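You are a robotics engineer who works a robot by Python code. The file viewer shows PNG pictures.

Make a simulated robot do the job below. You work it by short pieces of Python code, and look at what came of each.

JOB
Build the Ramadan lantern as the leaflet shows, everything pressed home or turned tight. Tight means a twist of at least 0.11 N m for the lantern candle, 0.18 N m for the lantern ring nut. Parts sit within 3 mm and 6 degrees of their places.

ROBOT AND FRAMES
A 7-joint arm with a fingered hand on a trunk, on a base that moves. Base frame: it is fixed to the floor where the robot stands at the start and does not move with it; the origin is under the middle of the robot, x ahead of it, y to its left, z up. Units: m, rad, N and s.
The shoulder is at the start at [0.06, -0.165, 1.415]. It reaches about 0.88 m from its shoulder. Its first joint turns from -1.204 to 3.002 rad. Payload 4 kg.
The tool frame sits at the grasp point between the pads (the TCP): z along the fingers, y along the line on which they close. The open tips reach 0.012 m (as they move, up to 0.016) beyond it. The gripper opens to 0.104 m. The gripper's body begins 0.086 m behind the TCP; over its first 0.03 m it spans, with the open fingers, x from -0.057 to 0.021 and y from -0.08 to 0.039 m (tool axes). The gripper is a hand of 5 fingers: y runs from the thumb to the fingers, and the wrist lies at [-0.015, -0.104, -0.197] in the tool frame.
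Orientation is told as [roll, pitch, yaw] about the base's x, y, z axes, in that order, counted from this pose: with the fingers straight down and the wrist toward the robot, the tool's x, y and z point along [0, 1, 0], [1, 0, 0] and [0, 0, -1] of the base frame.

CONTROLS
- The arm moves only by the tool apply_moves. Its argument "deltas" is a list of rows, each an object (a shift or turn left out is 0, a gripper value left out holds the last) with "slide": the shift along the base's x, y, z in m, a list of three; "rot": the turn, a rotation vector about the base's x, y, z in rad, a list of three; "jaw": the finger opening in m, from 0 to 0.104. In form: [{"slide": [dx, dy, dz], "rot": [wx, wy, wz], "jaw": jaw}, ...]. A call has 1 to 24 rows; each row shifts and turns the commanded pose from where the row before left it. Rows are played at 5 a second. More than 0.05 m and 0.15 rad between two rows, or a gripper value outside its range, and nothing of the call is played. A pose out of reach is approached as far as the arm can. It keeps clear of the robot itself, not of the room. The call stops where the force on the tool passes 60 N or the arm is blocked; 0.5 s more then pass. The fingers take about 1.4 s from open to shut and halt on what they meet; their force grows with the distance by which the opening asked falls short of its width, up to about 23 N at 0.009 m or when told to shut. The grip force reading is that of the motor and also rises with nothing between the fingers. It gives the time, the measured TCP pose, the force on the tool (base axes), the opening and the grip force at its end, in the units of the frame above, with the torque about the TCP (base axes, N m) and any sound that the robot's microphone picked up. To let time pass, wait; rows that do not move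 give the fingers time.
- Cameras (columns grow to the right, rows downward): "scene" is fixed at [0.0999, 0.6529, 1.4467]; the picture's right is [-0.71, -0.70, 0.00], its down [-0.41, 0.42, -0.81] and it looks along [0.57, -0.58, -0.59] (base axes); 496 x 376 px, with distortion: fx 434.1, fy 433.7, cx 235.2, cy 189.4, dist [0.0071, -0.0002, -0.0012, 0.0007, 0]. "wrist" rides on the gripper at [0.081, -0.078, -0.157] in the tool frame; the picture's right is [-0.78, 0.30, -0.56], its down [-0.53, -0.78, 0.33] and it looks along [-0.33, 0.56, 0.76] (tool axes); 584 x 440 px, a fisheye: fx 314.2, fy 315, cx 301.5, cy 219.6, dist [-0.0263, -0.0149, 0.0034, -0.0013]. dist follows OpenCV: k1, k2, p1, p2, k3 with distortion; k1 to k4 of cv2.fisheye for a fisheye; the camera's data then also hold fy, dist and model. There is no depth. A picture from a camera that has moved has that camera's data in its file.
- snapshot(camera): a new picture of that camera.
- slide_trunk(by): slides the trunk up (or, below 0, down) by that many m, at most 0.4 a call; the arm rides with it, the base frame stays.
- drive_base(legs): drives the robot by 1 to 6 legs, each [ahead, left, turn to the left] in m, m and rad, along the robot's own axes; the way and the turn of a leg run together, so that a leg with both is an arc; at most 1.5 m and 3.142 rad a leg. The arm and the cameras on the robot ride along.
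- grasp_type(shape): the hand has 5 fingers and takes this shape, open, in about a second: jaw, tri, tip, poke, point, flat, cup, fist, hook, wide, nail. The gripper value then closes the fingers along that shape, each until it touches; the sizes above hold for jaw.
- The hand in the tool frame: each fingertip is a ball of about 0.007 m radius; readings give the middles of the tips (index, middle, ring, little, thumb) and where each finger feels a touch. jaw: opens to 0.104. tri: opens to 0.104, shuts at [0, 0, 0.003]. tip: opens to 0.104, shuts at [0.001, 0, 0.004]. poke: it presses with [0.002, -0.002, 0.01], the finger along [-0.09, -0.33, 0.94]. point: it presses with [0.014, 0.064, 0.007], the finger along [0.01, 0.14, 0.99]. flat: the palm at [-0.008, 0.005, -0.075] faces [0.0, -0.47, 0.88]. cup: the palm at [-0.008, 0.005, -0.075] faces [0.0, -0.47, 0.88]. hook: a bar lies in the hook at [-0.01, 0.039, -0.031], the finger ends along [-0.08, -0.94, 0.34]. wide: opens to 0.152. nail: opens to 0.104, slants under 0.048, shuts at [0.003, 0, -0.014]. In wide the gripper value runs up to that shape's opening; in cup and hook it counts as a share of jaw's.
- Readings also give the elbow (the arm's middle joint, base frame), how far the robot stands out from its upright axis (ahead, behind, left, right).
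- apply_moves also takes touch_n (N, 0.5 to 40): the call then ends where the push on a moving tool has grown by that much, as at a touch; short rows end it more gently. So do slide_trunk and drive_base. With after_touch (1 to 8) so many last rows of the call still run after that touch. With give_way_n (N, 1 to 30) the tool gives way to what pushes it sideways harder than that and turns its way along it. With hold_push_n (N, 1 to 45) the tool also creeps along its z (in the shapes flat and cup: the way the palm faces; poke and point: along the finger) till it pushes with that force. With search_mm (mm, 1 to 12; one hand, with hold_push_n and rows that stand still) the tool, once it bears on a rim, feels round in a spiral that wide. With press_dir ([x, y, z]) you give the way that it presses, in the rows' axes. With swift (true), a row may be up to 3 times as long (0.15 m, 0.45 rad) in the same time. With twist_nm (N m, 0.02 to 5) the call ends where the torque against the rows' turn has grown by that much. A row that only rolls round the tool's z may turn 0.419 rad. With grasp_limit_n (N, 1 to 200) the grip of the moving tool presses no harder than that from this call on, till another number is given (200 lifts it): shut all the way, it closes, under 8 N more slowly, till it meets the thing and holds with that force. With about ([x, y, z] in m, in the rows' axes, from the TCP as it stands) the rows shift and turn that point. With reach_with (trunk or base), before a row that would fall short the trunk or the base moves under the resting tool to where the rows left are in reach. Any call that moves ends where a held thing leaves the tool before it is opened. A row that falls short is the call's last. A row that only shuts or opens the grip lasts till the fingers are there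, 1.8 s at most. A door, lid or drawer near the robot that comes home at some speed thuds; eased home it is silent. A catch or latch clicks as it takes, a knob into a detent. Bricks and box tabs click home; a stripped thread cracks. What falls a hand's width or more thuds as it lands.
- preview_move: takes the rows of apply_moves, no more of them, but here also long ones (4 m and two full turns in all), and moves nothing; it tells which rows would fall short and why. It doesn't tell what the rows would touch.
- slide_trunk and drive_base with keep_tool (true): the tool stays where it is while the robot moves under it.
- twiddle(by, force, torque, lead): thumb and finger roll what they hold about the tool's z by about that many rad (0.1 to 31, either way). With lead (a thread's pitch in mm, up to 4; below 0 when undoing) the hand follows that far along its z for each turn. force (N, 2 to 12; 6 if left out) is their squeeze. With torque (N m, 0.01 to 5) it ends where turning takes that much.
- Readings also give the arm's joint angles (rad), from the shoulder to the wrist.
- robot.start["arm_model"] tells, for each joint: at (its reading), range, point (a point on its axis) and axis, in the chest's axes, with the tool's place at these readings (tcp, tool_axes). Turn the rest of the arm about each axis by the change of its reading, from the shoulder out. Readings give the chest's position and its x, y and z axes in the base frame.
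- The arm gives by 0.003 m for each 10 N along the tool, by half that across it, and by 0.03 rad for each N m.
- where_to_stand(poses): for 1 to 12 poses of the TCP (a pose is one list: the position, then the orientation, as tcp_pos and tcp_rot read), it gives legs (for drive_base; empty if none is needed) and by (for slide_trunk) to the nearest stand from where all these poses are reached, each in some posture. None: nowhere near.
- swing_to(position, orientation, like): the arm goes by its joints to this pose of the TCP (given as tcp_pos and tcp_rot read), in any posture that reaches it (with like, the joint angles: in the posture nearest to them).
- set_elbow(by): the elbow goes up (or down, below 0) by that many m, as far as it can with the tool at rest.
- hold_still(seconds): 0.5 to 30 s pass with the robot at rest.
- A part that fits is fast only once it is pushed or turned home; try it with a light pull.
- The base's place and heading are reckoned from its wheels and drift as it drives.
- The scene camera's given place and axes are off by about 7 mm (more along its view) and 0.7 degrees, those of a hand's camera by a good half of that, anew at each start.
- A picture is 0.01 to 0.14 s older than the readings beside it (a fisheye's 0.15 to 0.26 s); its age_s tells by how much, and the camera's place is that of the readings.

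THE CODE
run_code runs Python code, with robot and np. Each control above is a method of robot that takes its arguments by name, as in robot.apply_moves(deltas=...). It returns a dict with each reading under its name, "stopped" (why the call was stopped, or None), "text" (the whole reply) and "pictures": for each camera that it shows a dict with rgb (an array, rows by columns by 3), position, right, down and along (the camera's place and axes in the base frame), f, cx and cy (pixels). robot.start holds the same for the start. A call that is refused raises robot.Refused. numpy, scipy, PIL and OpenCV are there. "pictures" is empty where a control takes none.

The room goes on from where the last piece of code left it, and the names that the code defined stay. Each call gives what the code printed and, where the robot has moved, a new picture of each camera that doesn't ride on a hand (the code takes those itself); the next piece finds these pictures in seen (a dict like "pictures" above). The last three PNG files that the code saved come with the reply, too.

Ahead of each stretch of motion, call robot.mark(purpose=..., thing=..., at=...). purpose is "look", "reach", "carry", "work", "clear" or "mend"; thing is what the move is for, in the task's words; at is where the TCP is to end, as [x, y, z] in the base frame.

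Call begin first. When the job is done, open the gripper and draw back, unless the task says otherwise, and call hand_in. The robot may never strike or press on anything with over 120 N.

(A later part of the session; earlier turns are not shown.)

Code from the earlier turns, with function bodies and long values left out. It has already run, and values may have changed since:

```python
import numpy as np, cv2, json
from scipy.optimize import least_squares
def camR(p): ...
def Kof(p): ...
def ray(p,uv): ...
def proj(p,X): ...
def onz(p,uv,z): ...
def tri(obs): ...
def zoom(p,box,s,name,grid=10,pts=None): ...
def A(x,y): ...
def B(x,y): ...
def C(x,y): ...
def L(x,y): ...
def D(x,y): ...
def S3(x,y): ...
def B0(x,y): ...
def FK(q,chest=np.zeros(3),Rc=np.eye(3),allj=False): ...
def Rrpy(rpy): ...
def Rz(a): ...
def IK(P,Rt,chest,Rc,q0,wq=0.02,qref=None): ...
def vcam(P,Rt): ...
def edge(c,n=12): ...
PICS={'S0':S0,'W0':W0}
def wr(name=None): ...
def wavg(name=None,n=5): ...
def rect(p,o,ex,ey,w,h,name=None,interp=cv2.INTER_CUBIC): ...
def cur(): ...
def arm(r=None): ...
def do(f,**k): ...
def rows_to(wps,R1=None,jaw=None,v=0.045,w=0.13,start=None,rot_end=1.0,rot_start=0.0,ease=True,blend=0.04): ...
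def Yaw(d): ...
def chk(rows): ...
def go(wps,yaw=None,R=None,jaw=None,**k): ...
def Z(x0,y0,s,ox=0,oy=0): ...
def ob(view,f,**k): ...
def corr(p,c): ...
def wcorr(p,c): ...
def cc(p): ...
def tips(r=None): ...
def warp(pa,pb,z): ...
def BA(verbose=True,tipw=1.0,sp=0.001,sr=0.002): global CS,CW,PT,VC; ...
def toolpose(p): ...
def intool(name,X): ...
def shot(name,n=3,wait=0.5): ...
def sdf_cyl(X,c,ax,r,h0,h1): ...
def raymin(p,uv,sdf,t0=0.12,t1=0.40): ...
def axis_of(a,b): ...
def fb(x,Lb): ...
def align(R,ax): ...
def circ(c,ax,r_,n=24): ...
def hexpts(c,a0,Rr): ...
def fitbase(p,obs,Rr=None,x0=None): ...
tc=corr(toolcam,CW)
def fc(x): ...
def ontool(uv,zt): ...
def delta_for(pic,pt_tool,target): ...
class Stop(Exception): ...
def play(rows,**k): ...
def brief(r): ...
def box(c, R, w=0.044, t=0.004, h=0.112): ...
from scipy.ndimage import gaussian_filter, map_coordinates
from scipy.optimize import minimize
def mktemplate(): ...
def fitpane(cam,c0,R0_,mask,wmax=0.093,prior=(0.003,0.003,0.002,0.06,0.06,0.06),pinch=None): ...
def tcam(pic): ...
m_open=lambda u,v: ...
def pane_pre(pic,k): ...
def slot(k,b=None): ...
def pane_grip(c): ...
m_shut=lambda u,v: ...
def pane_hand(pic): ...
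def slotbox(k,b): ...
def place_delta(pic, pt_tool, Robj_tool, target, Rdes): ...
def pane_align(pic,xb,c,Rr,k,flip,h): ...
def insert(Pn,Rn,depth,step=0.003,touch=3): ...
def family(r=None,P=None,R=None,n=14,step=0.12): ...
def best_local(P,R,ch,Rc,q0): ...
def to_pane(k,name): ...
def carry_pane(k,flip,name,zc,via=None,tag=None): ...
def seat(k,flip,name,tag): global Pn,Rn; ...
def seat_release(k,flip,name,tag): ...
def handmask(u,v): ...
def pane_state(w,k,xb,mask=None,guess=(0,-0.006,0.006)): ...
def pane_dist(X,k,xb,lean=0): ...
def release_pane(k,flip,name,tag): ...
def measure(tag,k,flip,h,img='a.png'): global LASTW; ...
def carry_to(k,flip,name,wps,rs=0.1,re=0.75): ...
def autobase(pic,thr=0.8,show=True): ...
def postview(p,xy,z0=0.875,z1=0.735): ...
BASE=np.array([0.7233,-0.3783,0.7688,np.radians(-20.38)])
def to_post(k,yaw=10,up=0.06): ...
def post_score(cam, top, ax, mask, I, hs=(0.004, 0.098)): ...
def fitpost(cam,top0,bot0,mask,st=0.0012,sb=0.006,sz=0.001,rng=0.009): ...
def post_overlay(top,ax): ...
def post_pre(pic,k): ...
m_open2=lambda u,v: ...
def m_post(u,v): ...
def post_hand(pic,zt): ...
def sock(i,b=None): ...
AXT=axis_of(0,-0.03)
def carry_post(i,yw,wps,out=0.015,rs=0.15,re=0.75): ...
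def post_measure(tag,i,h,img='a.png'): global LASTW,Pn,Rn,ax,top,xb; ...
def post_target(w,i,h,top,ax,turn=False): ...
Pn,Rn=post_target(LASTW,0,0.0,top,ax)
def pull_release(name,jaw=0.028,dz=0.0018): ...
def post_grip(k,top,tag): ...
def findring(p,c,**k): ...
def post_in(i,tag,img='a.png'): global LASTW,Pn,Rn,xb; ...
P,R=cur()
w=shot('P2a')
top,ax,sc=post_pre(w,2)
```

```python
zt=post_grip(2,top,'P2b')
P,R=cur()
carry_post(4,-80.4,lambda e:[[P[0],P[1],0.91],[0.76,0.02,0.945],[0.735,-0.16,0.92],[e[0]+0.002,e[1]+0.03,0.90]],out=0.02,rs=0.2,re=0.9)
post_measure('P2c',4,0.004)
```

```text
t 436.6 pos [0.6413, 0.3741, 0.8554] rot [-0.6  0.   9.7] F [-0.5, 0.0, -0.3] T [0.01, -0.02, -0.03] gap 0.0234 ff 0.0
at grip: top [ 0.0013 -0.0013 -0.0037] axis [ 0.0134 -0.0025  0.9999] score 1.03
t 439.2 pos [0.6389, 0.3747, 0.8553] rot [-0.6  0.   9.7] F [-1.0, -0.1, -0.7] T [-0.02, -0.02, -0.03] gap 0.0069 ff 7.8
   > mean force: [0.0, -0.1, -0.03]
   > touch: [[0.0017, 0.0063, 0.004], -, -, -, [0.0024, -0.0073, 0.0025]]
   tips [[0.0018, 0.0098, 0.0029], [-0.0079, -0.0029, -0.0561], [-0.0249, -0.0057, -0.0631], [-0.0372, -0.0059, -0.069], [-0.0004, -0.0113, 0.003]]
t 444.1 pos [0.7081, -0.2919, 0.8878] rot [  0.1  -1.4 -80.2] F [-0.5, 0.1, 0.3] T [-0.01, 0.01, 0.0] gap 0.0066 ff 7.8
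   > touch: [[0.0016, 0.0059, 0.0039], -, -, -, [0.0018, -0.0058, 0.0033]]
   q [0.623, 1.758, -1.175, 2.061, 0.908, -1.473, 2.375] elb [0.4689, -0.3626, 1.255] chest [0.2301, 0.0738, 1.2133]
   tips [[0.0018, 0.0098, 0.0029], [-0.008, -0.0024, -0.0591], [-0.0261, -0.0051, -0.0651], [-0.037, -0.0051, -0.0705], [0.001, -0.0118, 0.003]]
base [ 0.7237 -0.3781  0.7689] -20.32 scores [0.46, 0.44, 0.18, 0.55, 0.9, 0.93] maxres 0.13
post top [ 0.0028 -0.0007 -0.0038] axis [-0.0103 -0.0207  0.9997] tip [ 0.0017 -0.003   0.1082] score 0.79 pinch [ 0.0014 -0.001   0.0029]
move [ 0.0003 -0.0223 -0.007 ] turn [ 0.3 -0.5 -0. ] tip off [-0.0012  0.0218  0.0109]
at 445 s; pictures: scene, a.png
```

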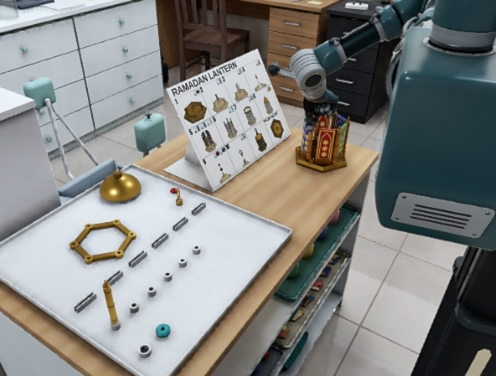

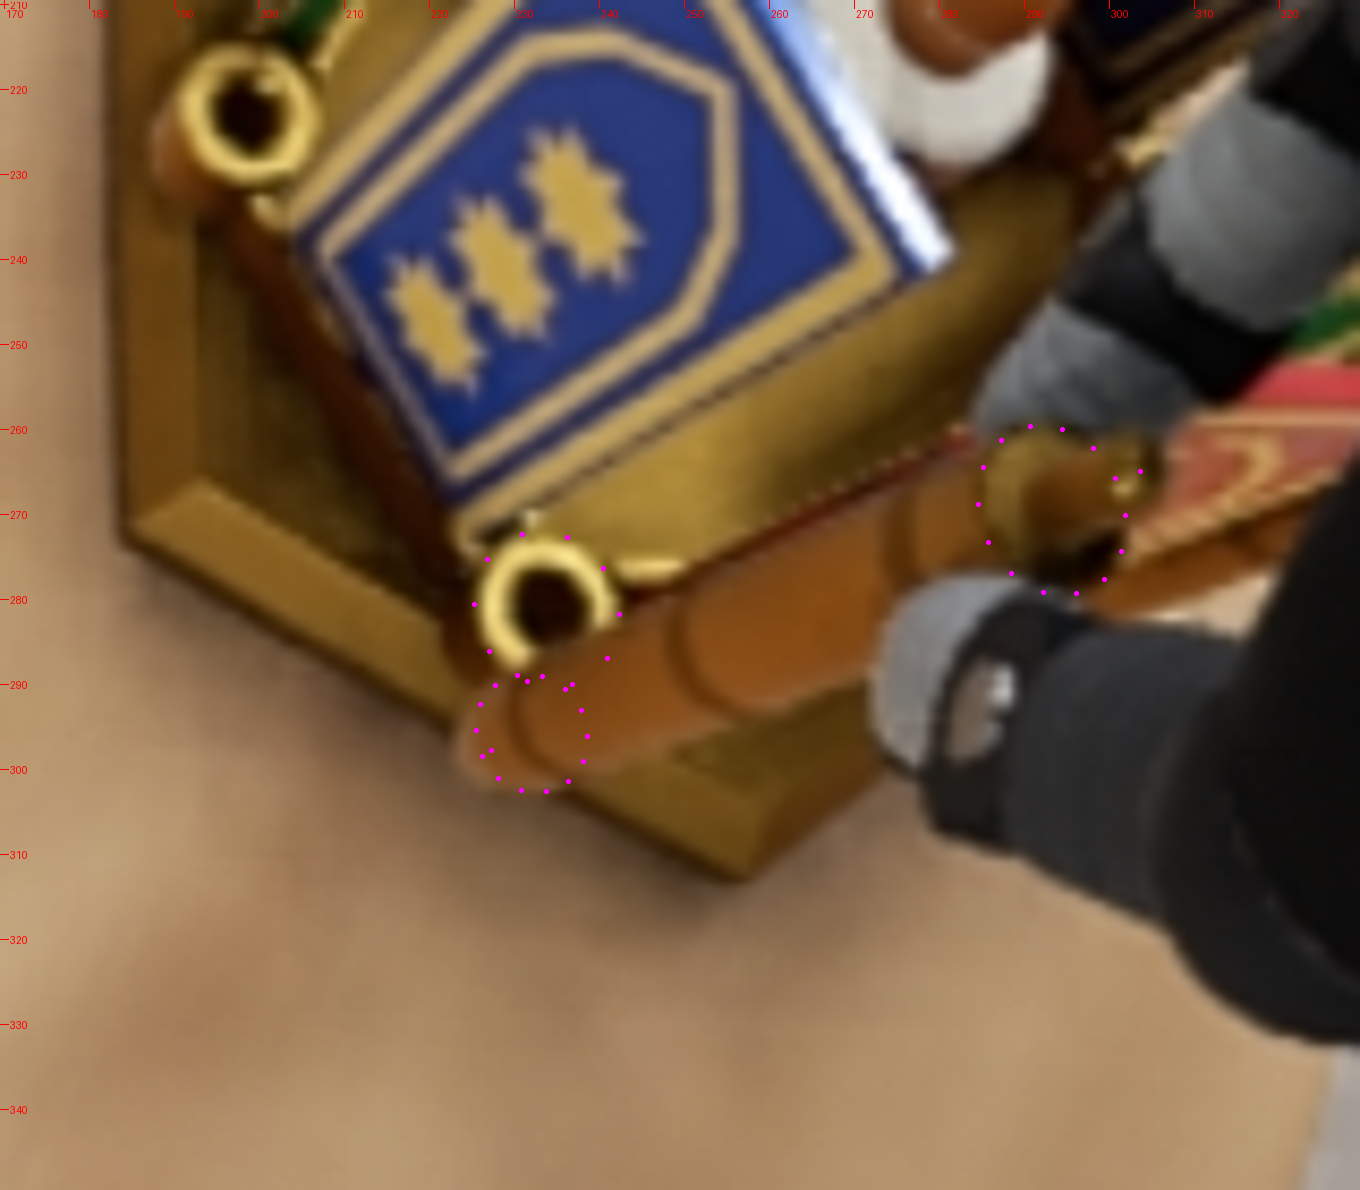

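```python
post_in(4,'P2d')
P,R=cur()
assert np.linalg.norm((Pn-P)[:2])<0.003
robot.mark(purpose='work',thing='post',at=(Pn+[0,0,-0.013]).tolist())
r=insert(Pn,Rn,0.015,touch=5)
```

```text
move [ 0.0003 -0.0223 -0.007 ]
t 445.8 pos [0.7088, -0.3159, 0.8799] rot [  0.7  -1.4 -80.2] F [-0.9, -1.1, -0.2] T [0.02, 0.02, 0.0] gap 0.0066 ff 8.2
   > touch: [[0.0023, 0.0056, 0.0046], -, -, -, [0.0022, -0.0061, 0.0024]]
base [ 0.7236 -0.3778  0.7687] -20.4 scores [0.55, 0.36, 0.47, 0.5, 0.82, 0.95] maxres 0.12
move [-0.      0.0035 -0.0036]
Traceback (most recent call last):
  File "code103", line 3, in <module>
    assert np.linalg.norm((Pn-P)[:2])<0.003
           ^^^^^^^^^^^^^^^^^^^^^^^^^^^^^^^^
AssertionError
at 446 s; pictures: scene, a.png
```

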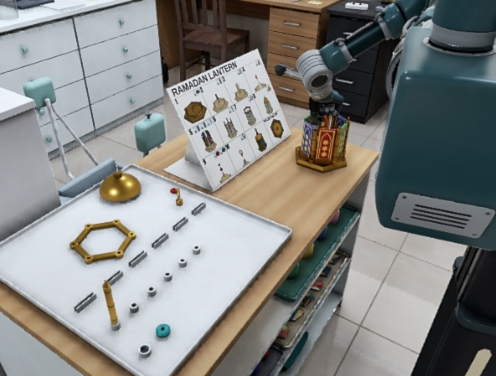

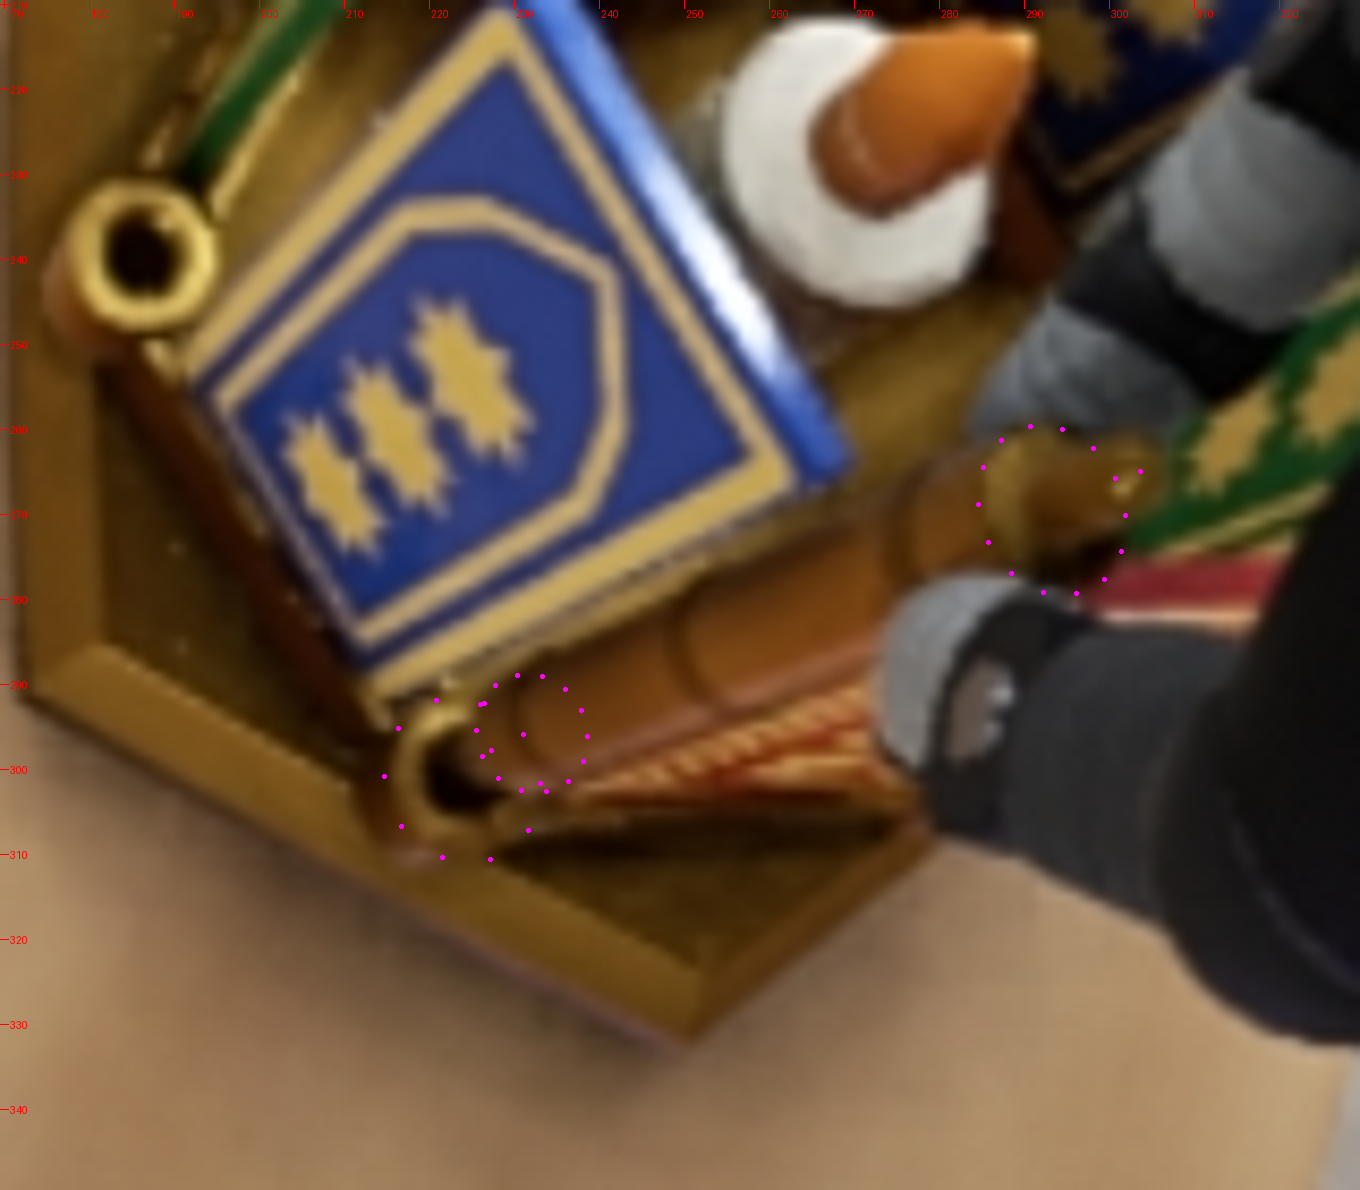

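```python
robot.mark(purpose='work',thing='post',at=(Pn+[0,0,-0.013]).tolist())
Pn=Pn+[0,-0.0004,0]
r=insert(Pn,Rn,0.015,touch=5)
```

```text
t 448.7 pos [0.7095, -0.3129, 0.8677] rot [  0.7  -1.4 -80.2] F [-0.1, -1.1, 0.4] T [-0.02, -0.04, -0.01] gap 0.0069 ff 8.2
   > touch: [[0.0026, 0.0068, 0.0035], -, -, -, [0.0024, -0.0057, 0.0032]]
   > heard: snap
   > stopped in row 9: the force on the tool changed by as much as was asked; the commanded pose now lies on the row's line, as far along as the tool got
   depth below rim: 0.0087
at 449 s; pictures: scene
```

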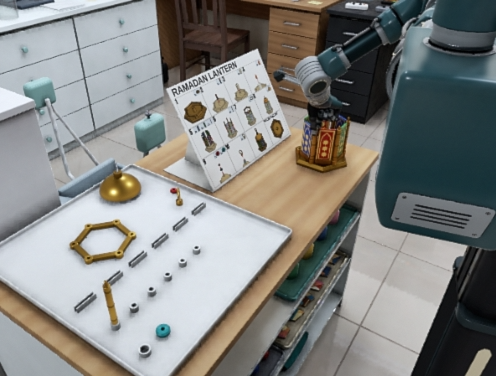

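```python
w=shot('P2e'); print(cur()[0]); xb2=autobase(w); t2,a2,sc=post_hand(w,zt)
Pp,Rq=toolpose(w); s,n,a=sock(4,xb2)
print('shoulder bottom rel. socket top',Pp+Rq@(t2+a2*0.1)-s)
from PIL import Image
zoom(w,(170,210,330,350),6,'a.png',grid=10,pts=np.vstack([proj(tc,post_overlay(t2,a2)),proj(cc(w),circ(s,[0,0,1],0.009,10))]))
zoom(PICS['P3e'],(170,210,330,350),6,'b.png',grid=10)
```

```text
[ 0.7096 -0.3126  0.8675]
base [ 0.7233 -0.3788  0.7688] -20.38 scores [0.58, 0.4, -0.0, 0.26, 0.46, 0.95] maxres 0.0
post top [ 0.0025  0.0007 -0.0036] axis [-0.0111 -0.0372  0.9992] tip [ 0.0013 -0.0034  0.1083] score 0.65 pinch [0.0011 0.0001 0.0036]
shoulder bottom rel. socket top [-0.0005  0.0012  0.0027]
at 449 s; pictures: scene, a.png, b.png
```

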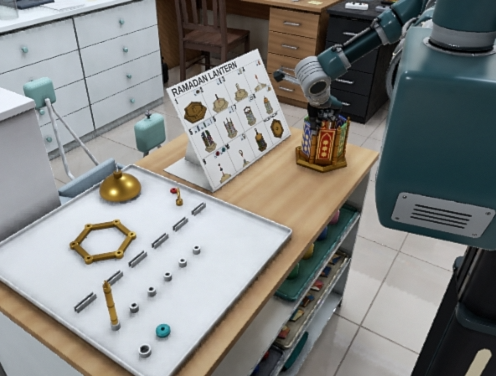

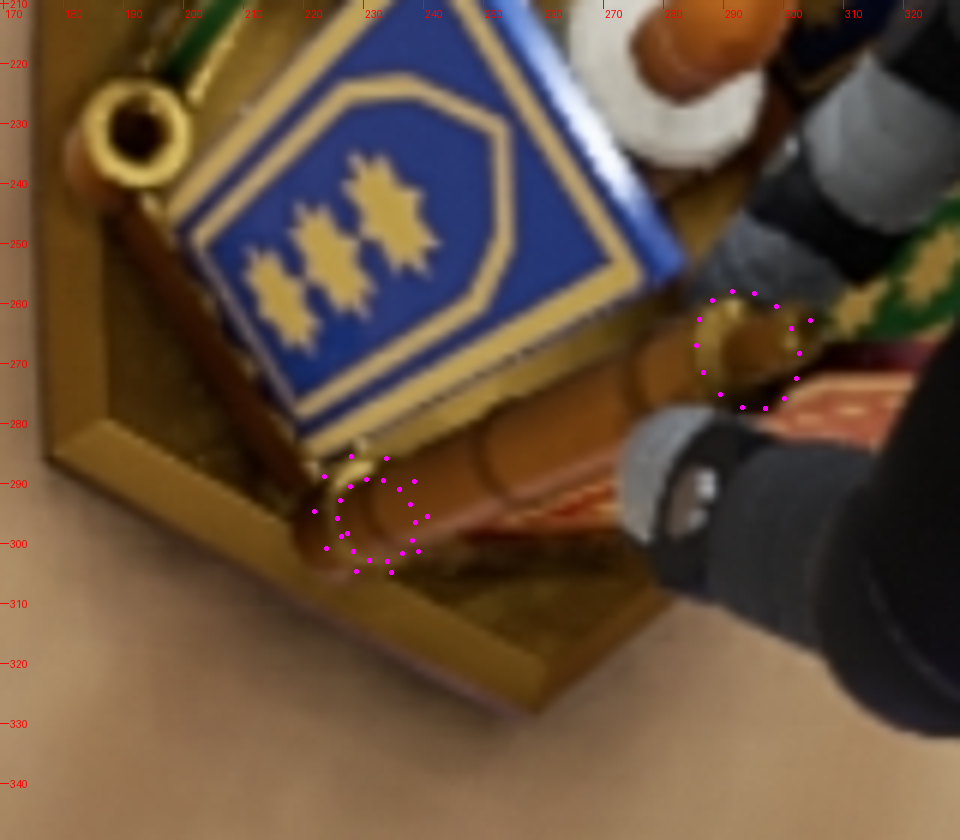

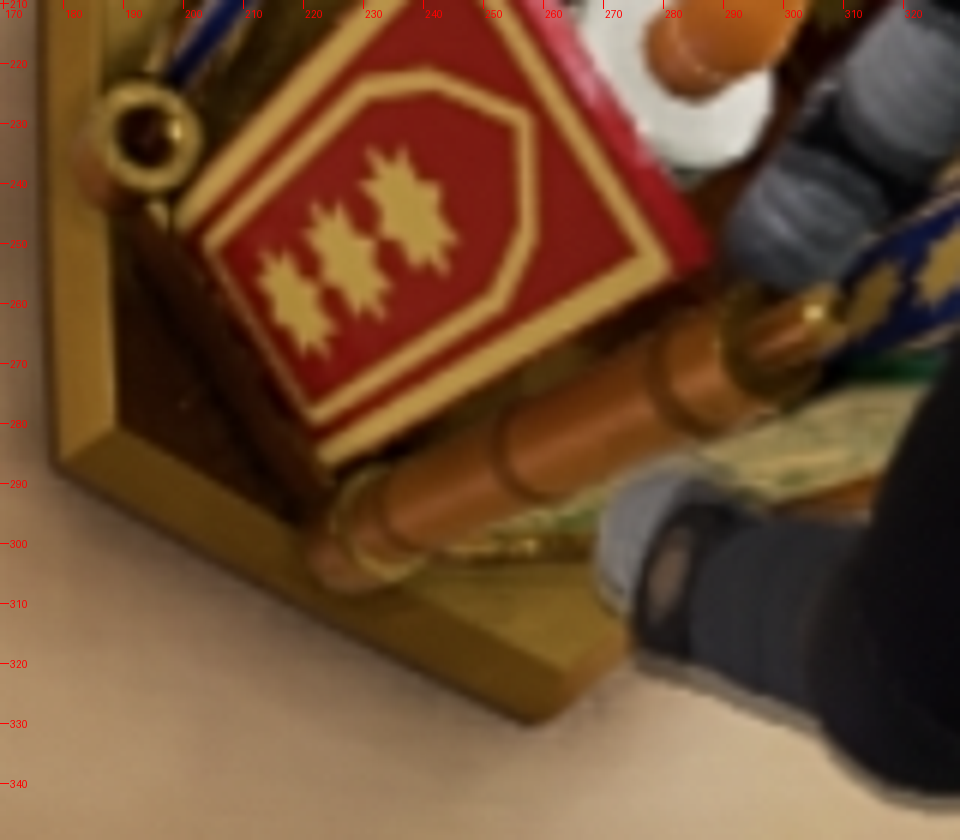

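```python
r=do(robot.apply_moves,deltas=[{'slide':[0,0,-0.0012]},{'slide':[0,0,-0.0012]},{},{},{}])
```

```text
t 450.3 pos [0.7091, -0.3119, 0.8656] rot [  0.9  -1.5 -80.3] F [-0.9, -1.6, 5.3] T [-0.01, -0.01, 0.01] gap 0.0069 ff 8.0
   > mean force: [-0.97, -1.45, 4.75]
   > touch: [[0.0017, 0.0057, 0.0046], -, -, -, [0.0023, -0.0068, 0.0035]]
at 450 s; pictures: scene
```

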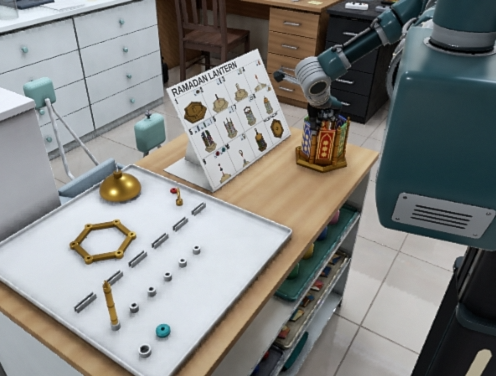

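```python
pull_release('post',dz=0.004)
w=wavg('P2f',2)
zoom(w,(120,100,420,380),3.5,'b.png',grid=20)
to_post(1)
w=shot('P1a'); top,ax,sc=post_pre(w,1)
zoom(w,(120,180,350,440),4,'a.png',grid=20,pts=proj(tc,post_overlay(top,ax)))
```

```text
t 451.2 pos [0.7085, -0.3123, 0.8682] rot [  0.6  -1.6 -80.3] F [-0.2, -3.0, -1.8] T [0.04, -0.04, -0.03] gap 0.0065 ff 8.1
   > mean force: [-0.15, -2.58, -1.49]
   > touch: [[0.0018, 0.0071, 0.0038], -, -, -, [0.0021, -0.0061, 0.0034]]
t 453.0 pos [0.707, -0.313, 0.8664] rot [  0.7  -1.5 -80.2] F [-0.5, -0.4, -0.5] T [0.0, -0.05, 0.0] gap 0.0281 ff 0.1
   > mean force: [-0.07, -0.47, 0.18]
t 457.5 pos [0.6319, 0.4256, 0.8837] rot [-0.1  0.2  9.7] F [0.9, 0.5, -0.4] T [0.02, 0.02, 0.03] gap 0.0323 ff 0.1
   q [1.157, 0.031, -1.51, 1.578, 0.518, -1.73, 1.707] elb [0.6281, 0.0916, 1.0764] chest [0.2292, 0.0799, 1.2134]
post top in tool [-0.0032 -0.0007  0.0273] axis [ 0.0062 -0.003   1.    ] score 0.85 world [0.631  0.4236 0.8577] [0.6307 0.4243]
at 458 s; pictures: scene, b.png, a.png
```

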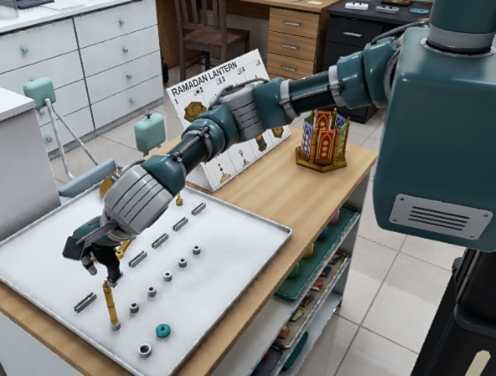

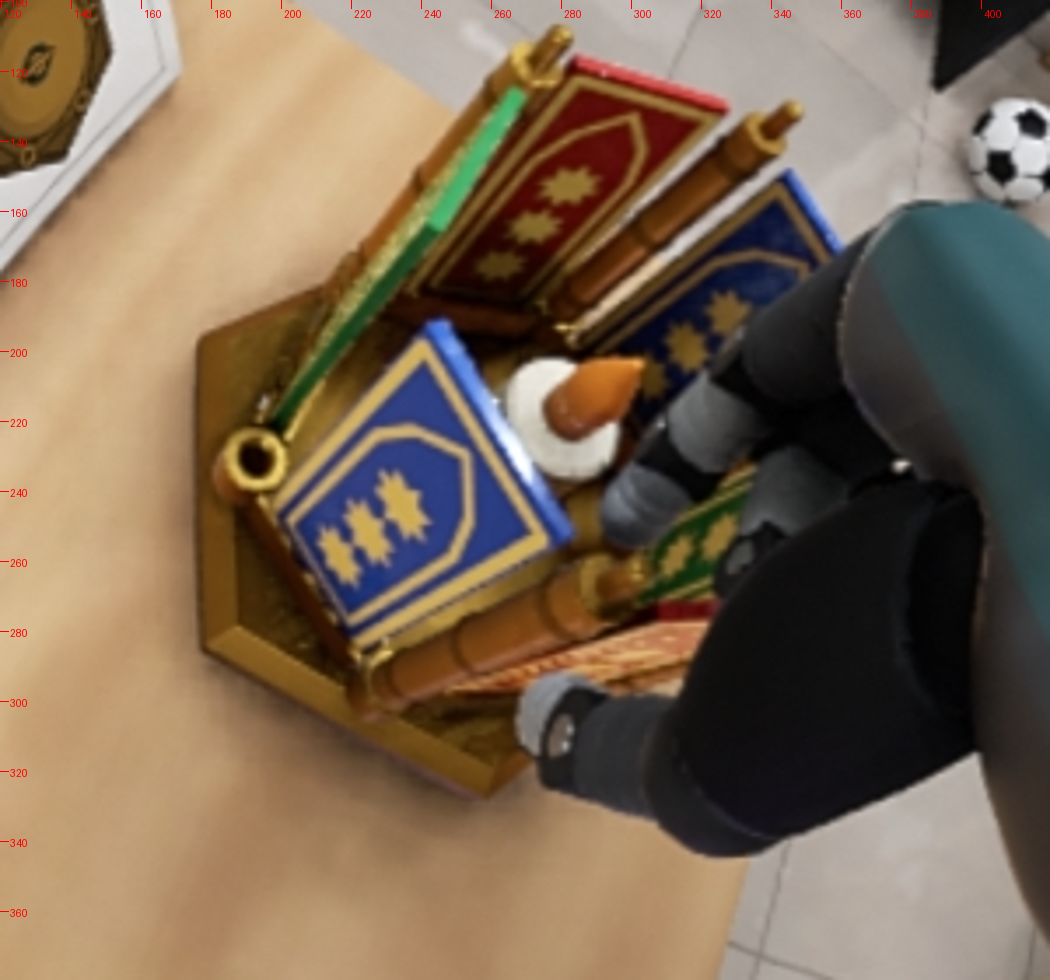

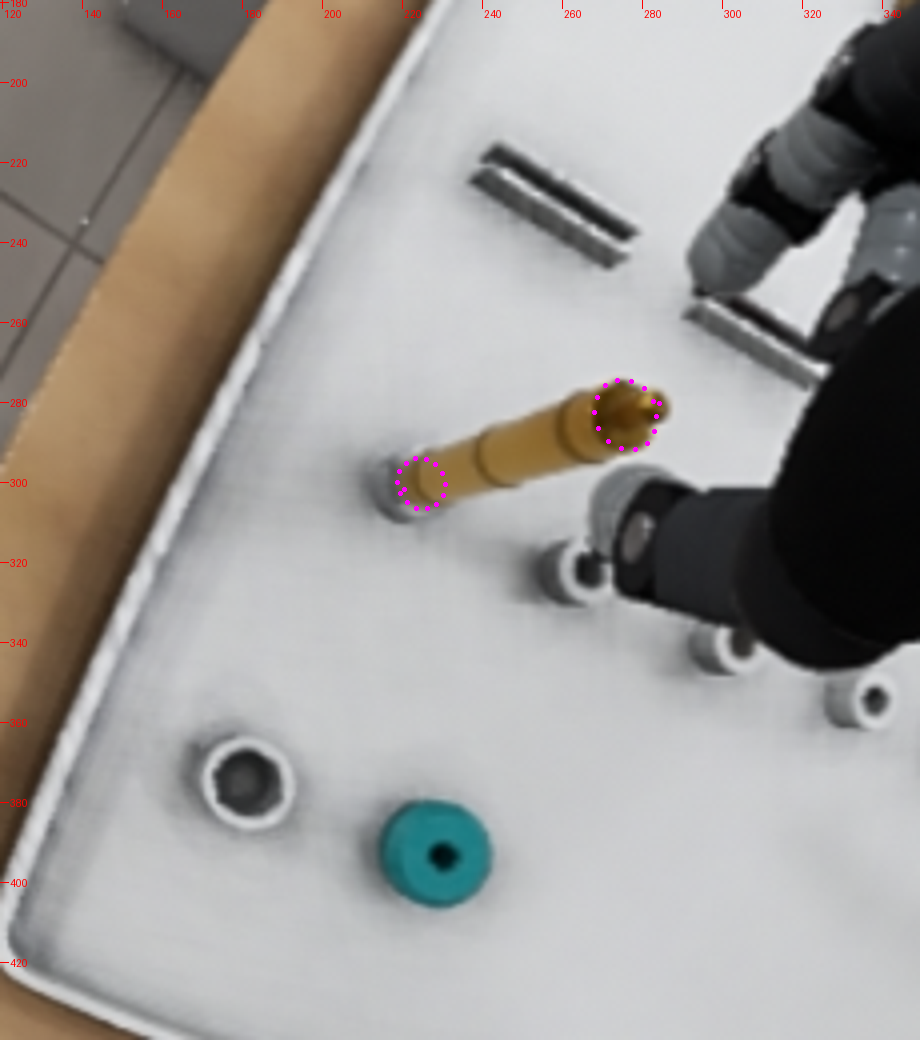

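```python
for nm,ks in [('P2f',(1,5,4)),('P3e',(2,0,5)),('P4e',(3,1,0))]:
    w=PICS[nm]; x_=autobase(w)
    print(nm)
    for k in ks: pane_state(w,k,x_)
```

```text
base [ 0.7218 -0.3786  0.7688] -20.38 scores [0.57, 0.42, 0.31, 0.05, 0.48, 0.96] maxres 0.0
P2f
slot 1 top (along,out,up) [ 0.1  0.9 99.2] foot [ -0.2   0.3 -10.8] ncc 0.98
slot 5 top (along,out,up) [ 0.1  4.8 99.7] foot [ -1.   -0.2 -10.2] ncc 0.91
slot 4 top (along,out,up) [-0.5 -4.3 98.4] foot [  1.5   5.2 -11.1] ncc 0.55
base [ 0.7233 -0.3773  0.7688] -20.38 scores [0.44, 0.46, 0.32, 0.16, 0.94, 0.36] maxres 0.0
P3e
slot 2 top (along,out,up) [ 0.7  0.6 99.7] foot [  0.4   0.1 -10.3] ncc 0.98
slot 0 top (along,out,up) [-1.6 -1.  99.5] foot [ -1.9  -0.3 -10.5] ncc 0.94
slot 5 top (along,out,up) [-2.1  2.  98.3] foot [  1.    5.6 -11.6] ncc 0.49
base [ 0.7253 -0.376   0.7688] -20.38 scores [0.27, 0.21, 0.11, 0.91, 0.58, 0.85] maxres 0.0
P4e
slot 3 top (along,out,up) [  0.3   0.8 100. ] foot [  0.2   0.4 -10. ] ncc 0.98
slot 1 top (along,out,up) [-1.   0.1 99. ] foot [ -0.8   0.2 -11. ] ncc 0.94
slot 0 top (along,out,up) [-2.8 -2.9 97.6] foot [ -0.3   5.2 -12. ] ncc 0.50
at 458 s; pictures: none, as the robot has not moved
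```

```python
zt=post_grip(1,top,'P1b')
P,R=cur()
carry_post(5,39.6,lambda e:[[P[0],P[1],0.91],[0.76,0.05,0.945],[0.785,-0.16,0.93],[e[0],e[1]+0.03,0.91]],out=0.012,rs=0.2,re=0.9)
post_measure('P1c',5,0.004)
zoom(LASTW,(100,150,400,430),3.5,'b.png',grid=20)
```

```text
t 459.2 pos [0.6302, 0.4224, 0.8531] rot [-0.1  0.2  9.7] F [-0.3, 0.4, -0.5] T [-0.01, -0.01, -0.01] gap 0.0223 ff 0.1
at grip: top [ 0.0012  0.0006 -0.0039] axis [ 0.0064 -0.0023  1.    ] score 1.14
t 461.4 pos [0.6329, 0.4239, 0.8519] rot [0.1 0.2 9.9] F [1.2, 0.9, -0.5] T [0.06, -0.02, 0.01] gap 0.0074 ff 6.9
   > mean force: [0.15, 0.0, 0.15]
   > touch: [[0.0026, 0.0059, 0.0044], -, -, -, [0.0019, -0.0057, 0.0033]]
   tips [[0.0015, 0.0107, 0.0034], [-0.0083, -0.0037, -0.0526], [-0.0251, -0.0067, -0.0613], [-0.035, -0.0079, -0.0671], [-0.0003, -0.0124, 0.0025]]
t 465.9 pos [0.7832, -0.3307, 0.8872] rot [-0.2 -1.8 39.8] F [-0.4, -0.6, -0.6] T [0.03, 0.02, -0.01] gap 0.007 ff 8.5
   > touch: [[0.0018, 0.0063, 0.0036], -, -, -, [0.0022, -0.0064, 0.0026]]
   q [1.328, 1.843, -1.822, 1.435, 2.421, -0.684, -1.192] elb [0.4184, -0.3786, 1.2267] chest [0.2279, 0.0738, 1.2132]
   tips [[0.0015, 0.0107, 0.0034], [-0.0081, -0.0022, -0.0596], [-0.0243, -0.0053, -0.0655], [-0.0367, -0.0066, -0.0713], [0.0002, -0.0114, 0.0025]]
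no sockets [0.38, 0.67, 0.0, 0.34, 0.28, 0.44]
post top [ 0.0018  0.0001 -0.0039] axis [-0.0021 -0.0057  1.    ] tip [ 0.0015 -0.0005  0.1081] score 0.54 pinch [ 0.0009 -0.0004  0.0029]
move [-0.0072 -0.0071 -0.0053] turn [-0.7  1.4 -0. ] tip off [0.0099 0.0083 0.0093]
at 466 s; pictures: scene, a.png, b.png
```

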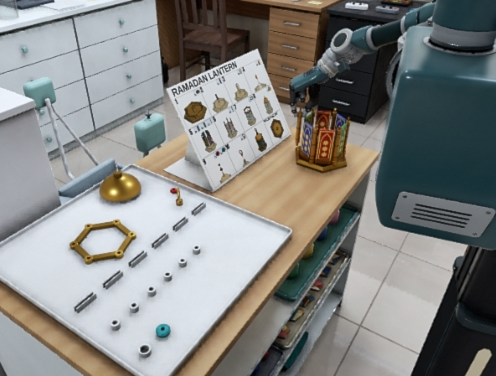

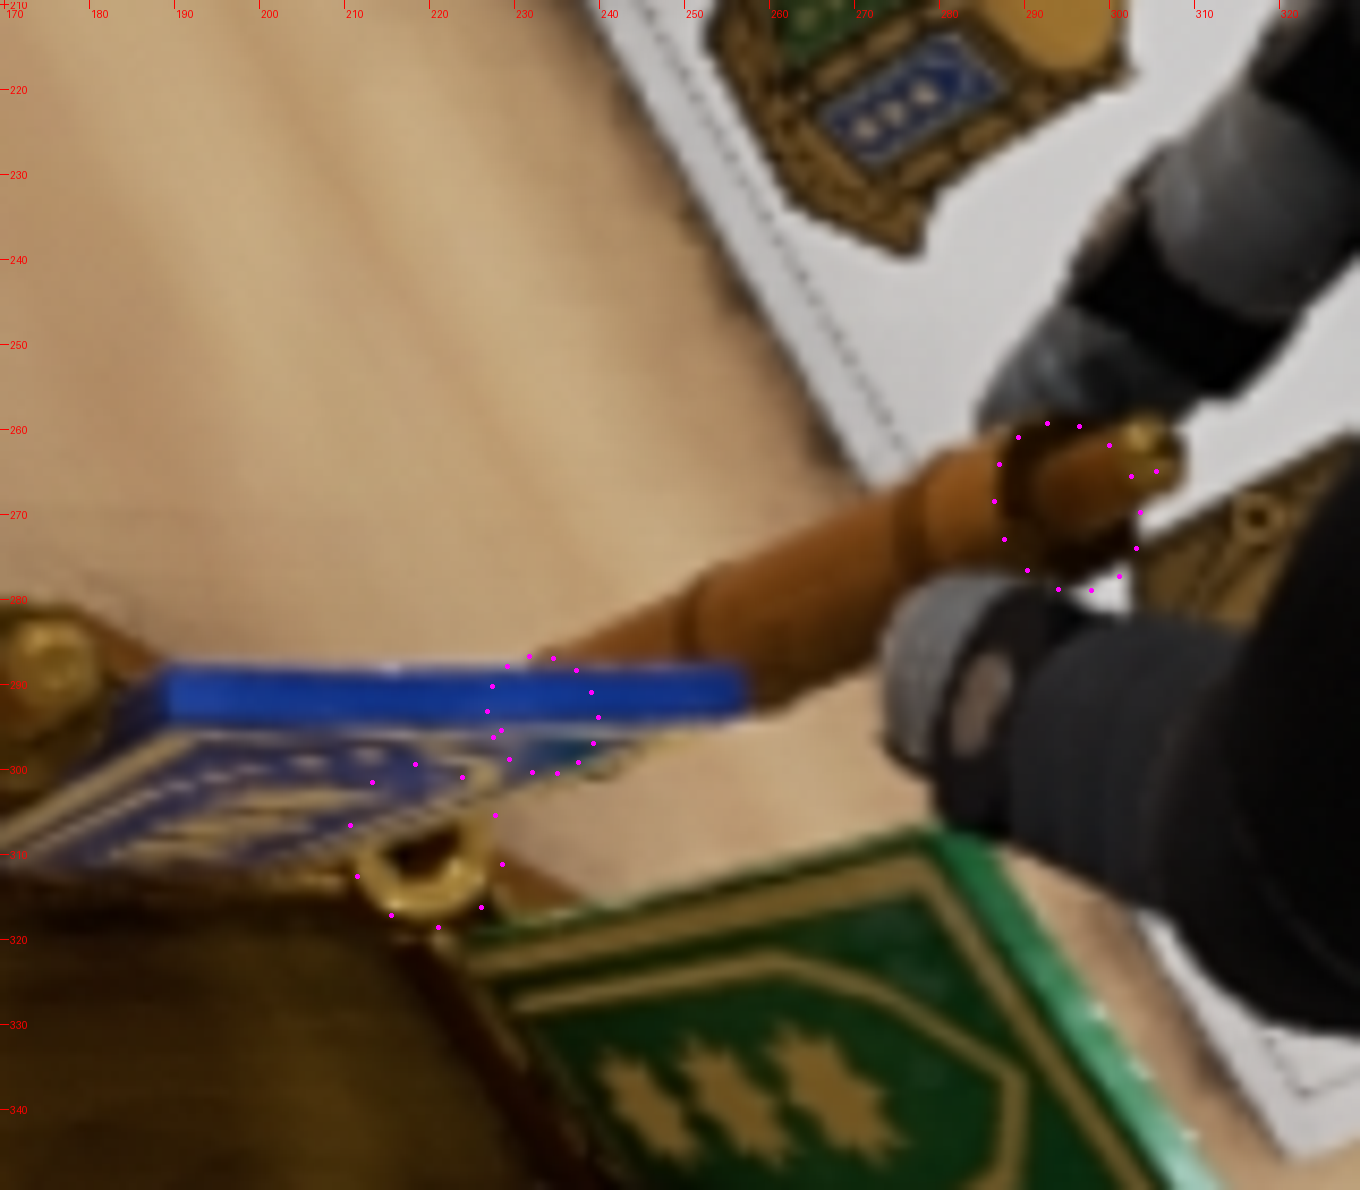

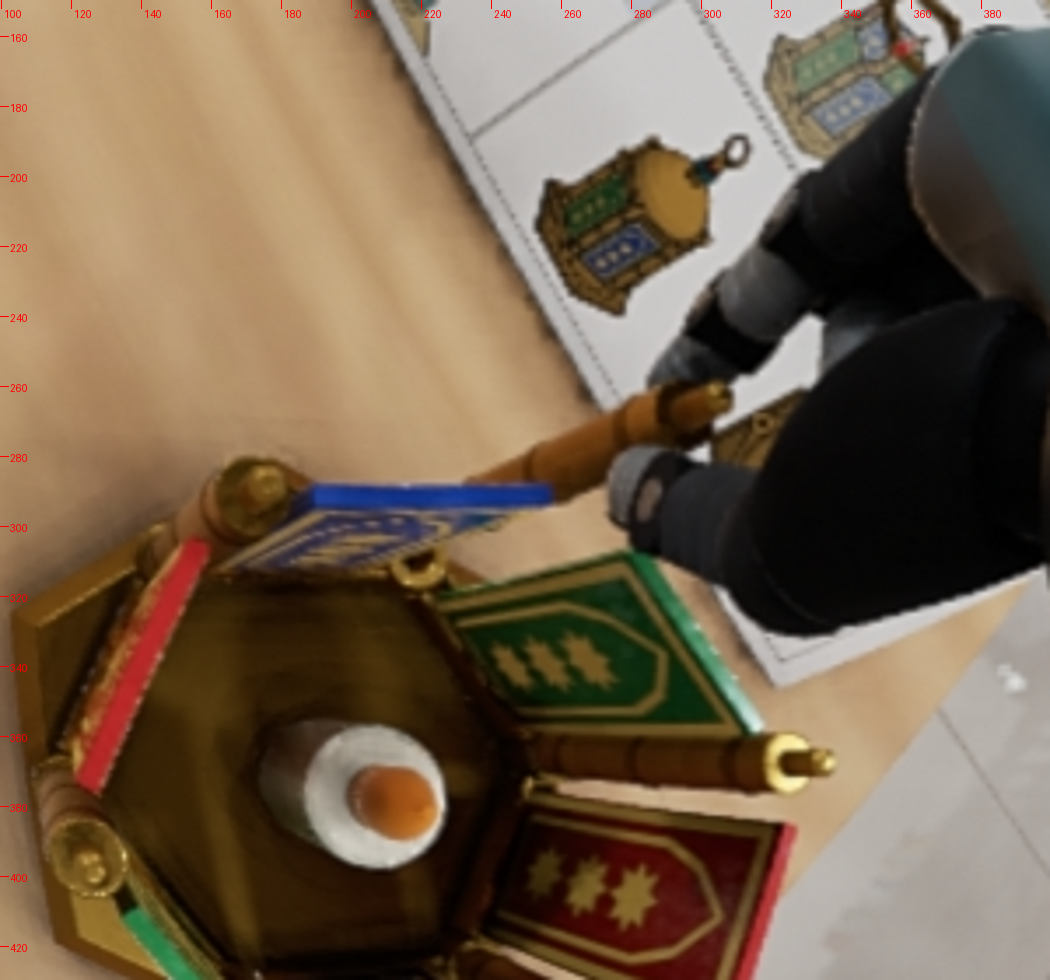

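```python
print(AXT)
w=PICS['P1c']
zoom(w,(200,295,240,325),25,'a.png',grid=5,pts=np.vstack([proj(cc(w),circ(sock(5,BASE)[0],[0,0,1],r_,24)) for r_ in (0.0085,0.0045)]))
w0=PICS['P4c']
im=np.concatenate([w['rgb'][250:310,220:320],w0['rgb'][250:310,220:320]],0)
Image.fromarray(im.astype(np.uint8)).resize((1000,1200),Image.BICUBIC).save('b.png')
```

```text
[ 0.     -0.03    0.9996]
at 466 s; pictures: a.png, b.png
```

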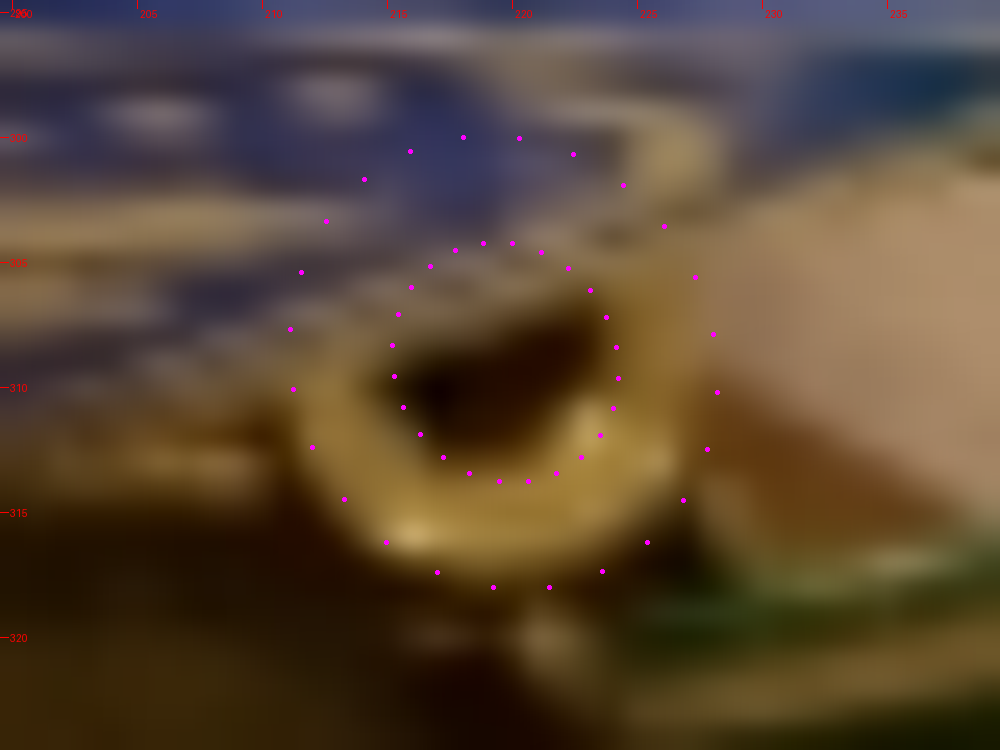

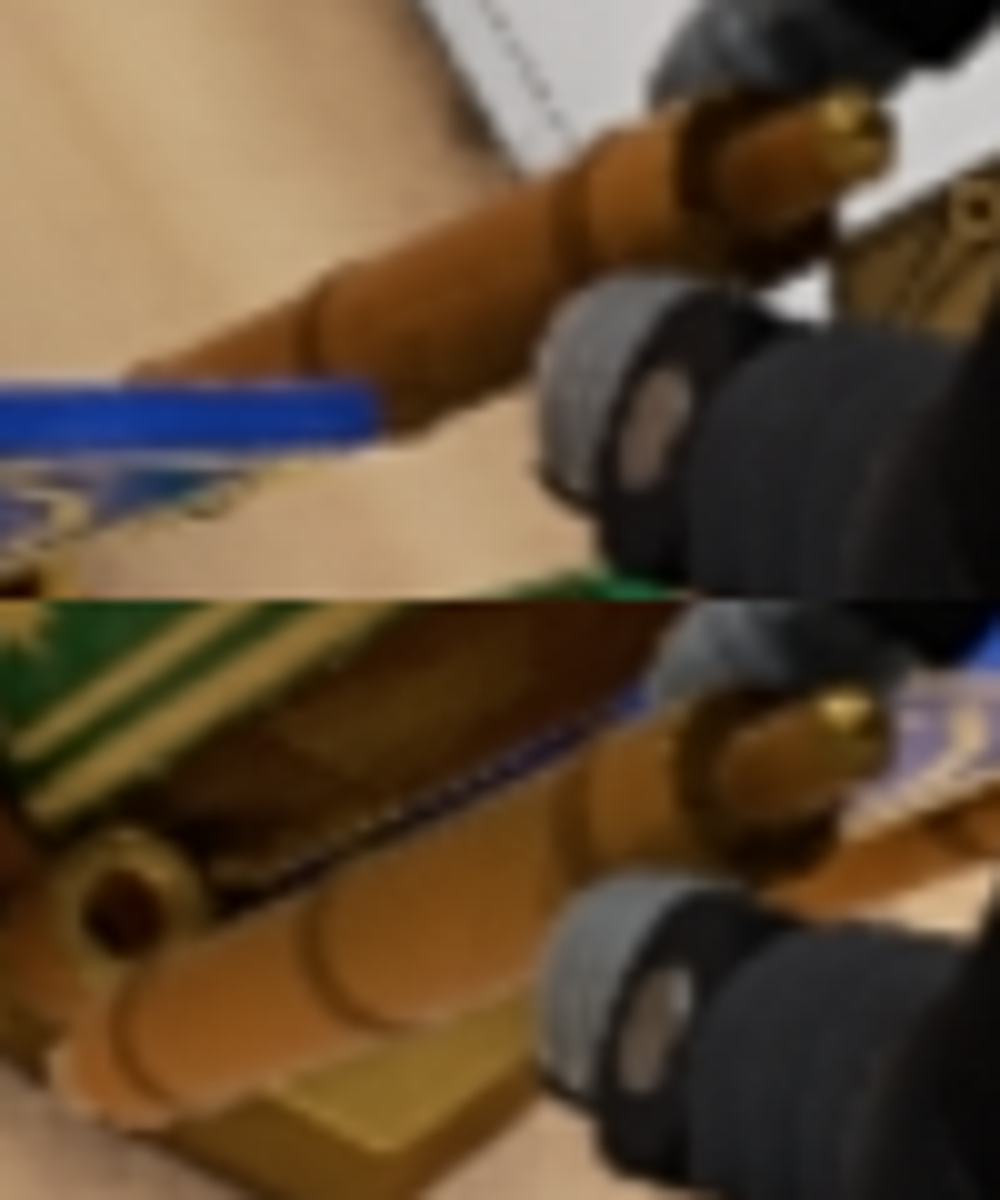

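```python
import cv2
top=np.array([0.0017,0.001,-0.0039]); ax=np.array([-0.005,-0.021,1.0]); ax/=np.linalg.norm(ax)
X=onz(cc(PICS['P1c']),np.array([219.3,308.8]),BASE[2]); xb=BASE.copy(); xb[:2]+=(X-sock(5,BASE)[0])[:2]; print(xb)
def track(w0,w1,pts3,half=9,show=True):
    # shift of the scene (base frame) between two pictures, from warped patches round known points
    c0,c1=cc(w0),cc(w1); g0=cv2.cvtColor(w0['rgb'].astype(np.uint8),cv2.COLOR_RGB2GRAY).astype(np.float32); g1=cv2.cvtColor(w1['rgb'].astype(np.uint8),cv2.COLOR_RGB2GRAY).astype(np.float32)
    obs=[]
    for X in pts3:
        g=np.arange(-half,half+0.1,0.5)*0.001; gx,gy=np.meshgrid(g,g); Q=X+np.c_[gx.ravel(),gy.ravel(),0*gx.ravel()]
        u0=proj(c0,Q)
        if u0.min()<1 or u0[:,0].max()>582 or u0[:,1].max()>438: continue
        T=map_coordinates(g0,[u0[:,1],u0[:,0]],order=1); T=T-T.mean(); T/=np.linalg.norm(T)
        def f(d):
            u=proj(c1,Q+[d[0],d[1],0]); V=map_coordinates(g1,[u[:,1],u[:,0]],order=1); V=V-V.mean(); return -T@V/np.linalg.norm(V)
        gg=np.arange(-0.005,0.0051,0.001); b=min((f((a,b)),a,b) for a in gg for b in gg)
        s=minimize(f,b[1:],method='Nelder-Mead',options={'initial_simplex':np.array(b[1:])+np.array([[0,0],[5e-4,0],[0,5e-4]]),'xatol':2e-5})
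        if show: print('  ',X.round(3),(s.x*1000).round(1),'ncc %.2f'%-s.fun)
        if -s.fun>0.8: obs.append((X,proj(c1,X+[*s.x,0])))
    s=least_squares(lambda d:np.r_[np.concatenate([(proj(c1,X+d)-u)/0.3 for X,u in obs]),d[2]/0.001],np.zeros(3),x_scale=0.001,loss='soft_l1')
    if show: print('shift',(s.x*1000).round(1),'res',np.abs(s.fun).max().round(1))
    return s.x
Pn,Rn=post_target(LASTW,5,0.004,top,ax,turn=True)
go([Pn],R=Rn,v=0.006,w=0.05)
w=LASTW=shot('P1d')
feat=[sock(i,xb)[0]+[0,0,0.102] for i in (4,3,0)]+[np.r_[xb[:2],0.835],sock(0,xb)[0],np.r_[xb[:2]+0.09*np.array([np.cos(xb[3]+np.pi),np.sin(xb[3]+np.pi)]),0.755]]
d=track(PICS['P1c'],w,feat)
xb[:3]+=d; Pn,Rn=post_target(w,5,0.0,top,ax)
zoom(w,(170,240,330,380),8,'a.png',grid=10,pts=np.vstack([proj(tc,post_overlay(top,ax)),proj(cc(w),circ(sock(5,xb)[0],[0,0,1],0.009,10))]))
```

```text
[ 0.723  -0.378   0.7688 -0.3557]
move [-0.0082 -0.0072 -0.0053]
t 468.1 pos [0.7759, -0.3377, 0.8837] rot [ 0.3 -1.1 39.9] F [0.0, 0.1, -0.5] T [0.03, 0.0, 0.02] gap 0.007 ff 8.5
   > touch: [[0.0026, 0.0059, 0.0035], -, -, -, [0.0018, -0.0067, 0.003]]
   [ 0.712 -0.313  0.871] [ 0.1 -0. ] ncc 0.89
   [ 0.661 -0.355  0.871] [0.3 0.7] ncc 0.90
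   [ 0.785 -0.401  0.871] [1.  0.2] ncc 0.97
   [ 0.723 -0.378  0.835] [ 0.4 -0. ] ncc 0.98
   [ 0.785 -0.401  0.769] [0.9 0.8] ncc 0.91
   [ 0.639 -0.347  0.755] [1.  1.9] ncc 0.99
shift [0.3 0.6 0.7] res 5.6
move [-0.0017 -0.0006 -0.0061]
at 469 s; pictures: scene, a.png
```

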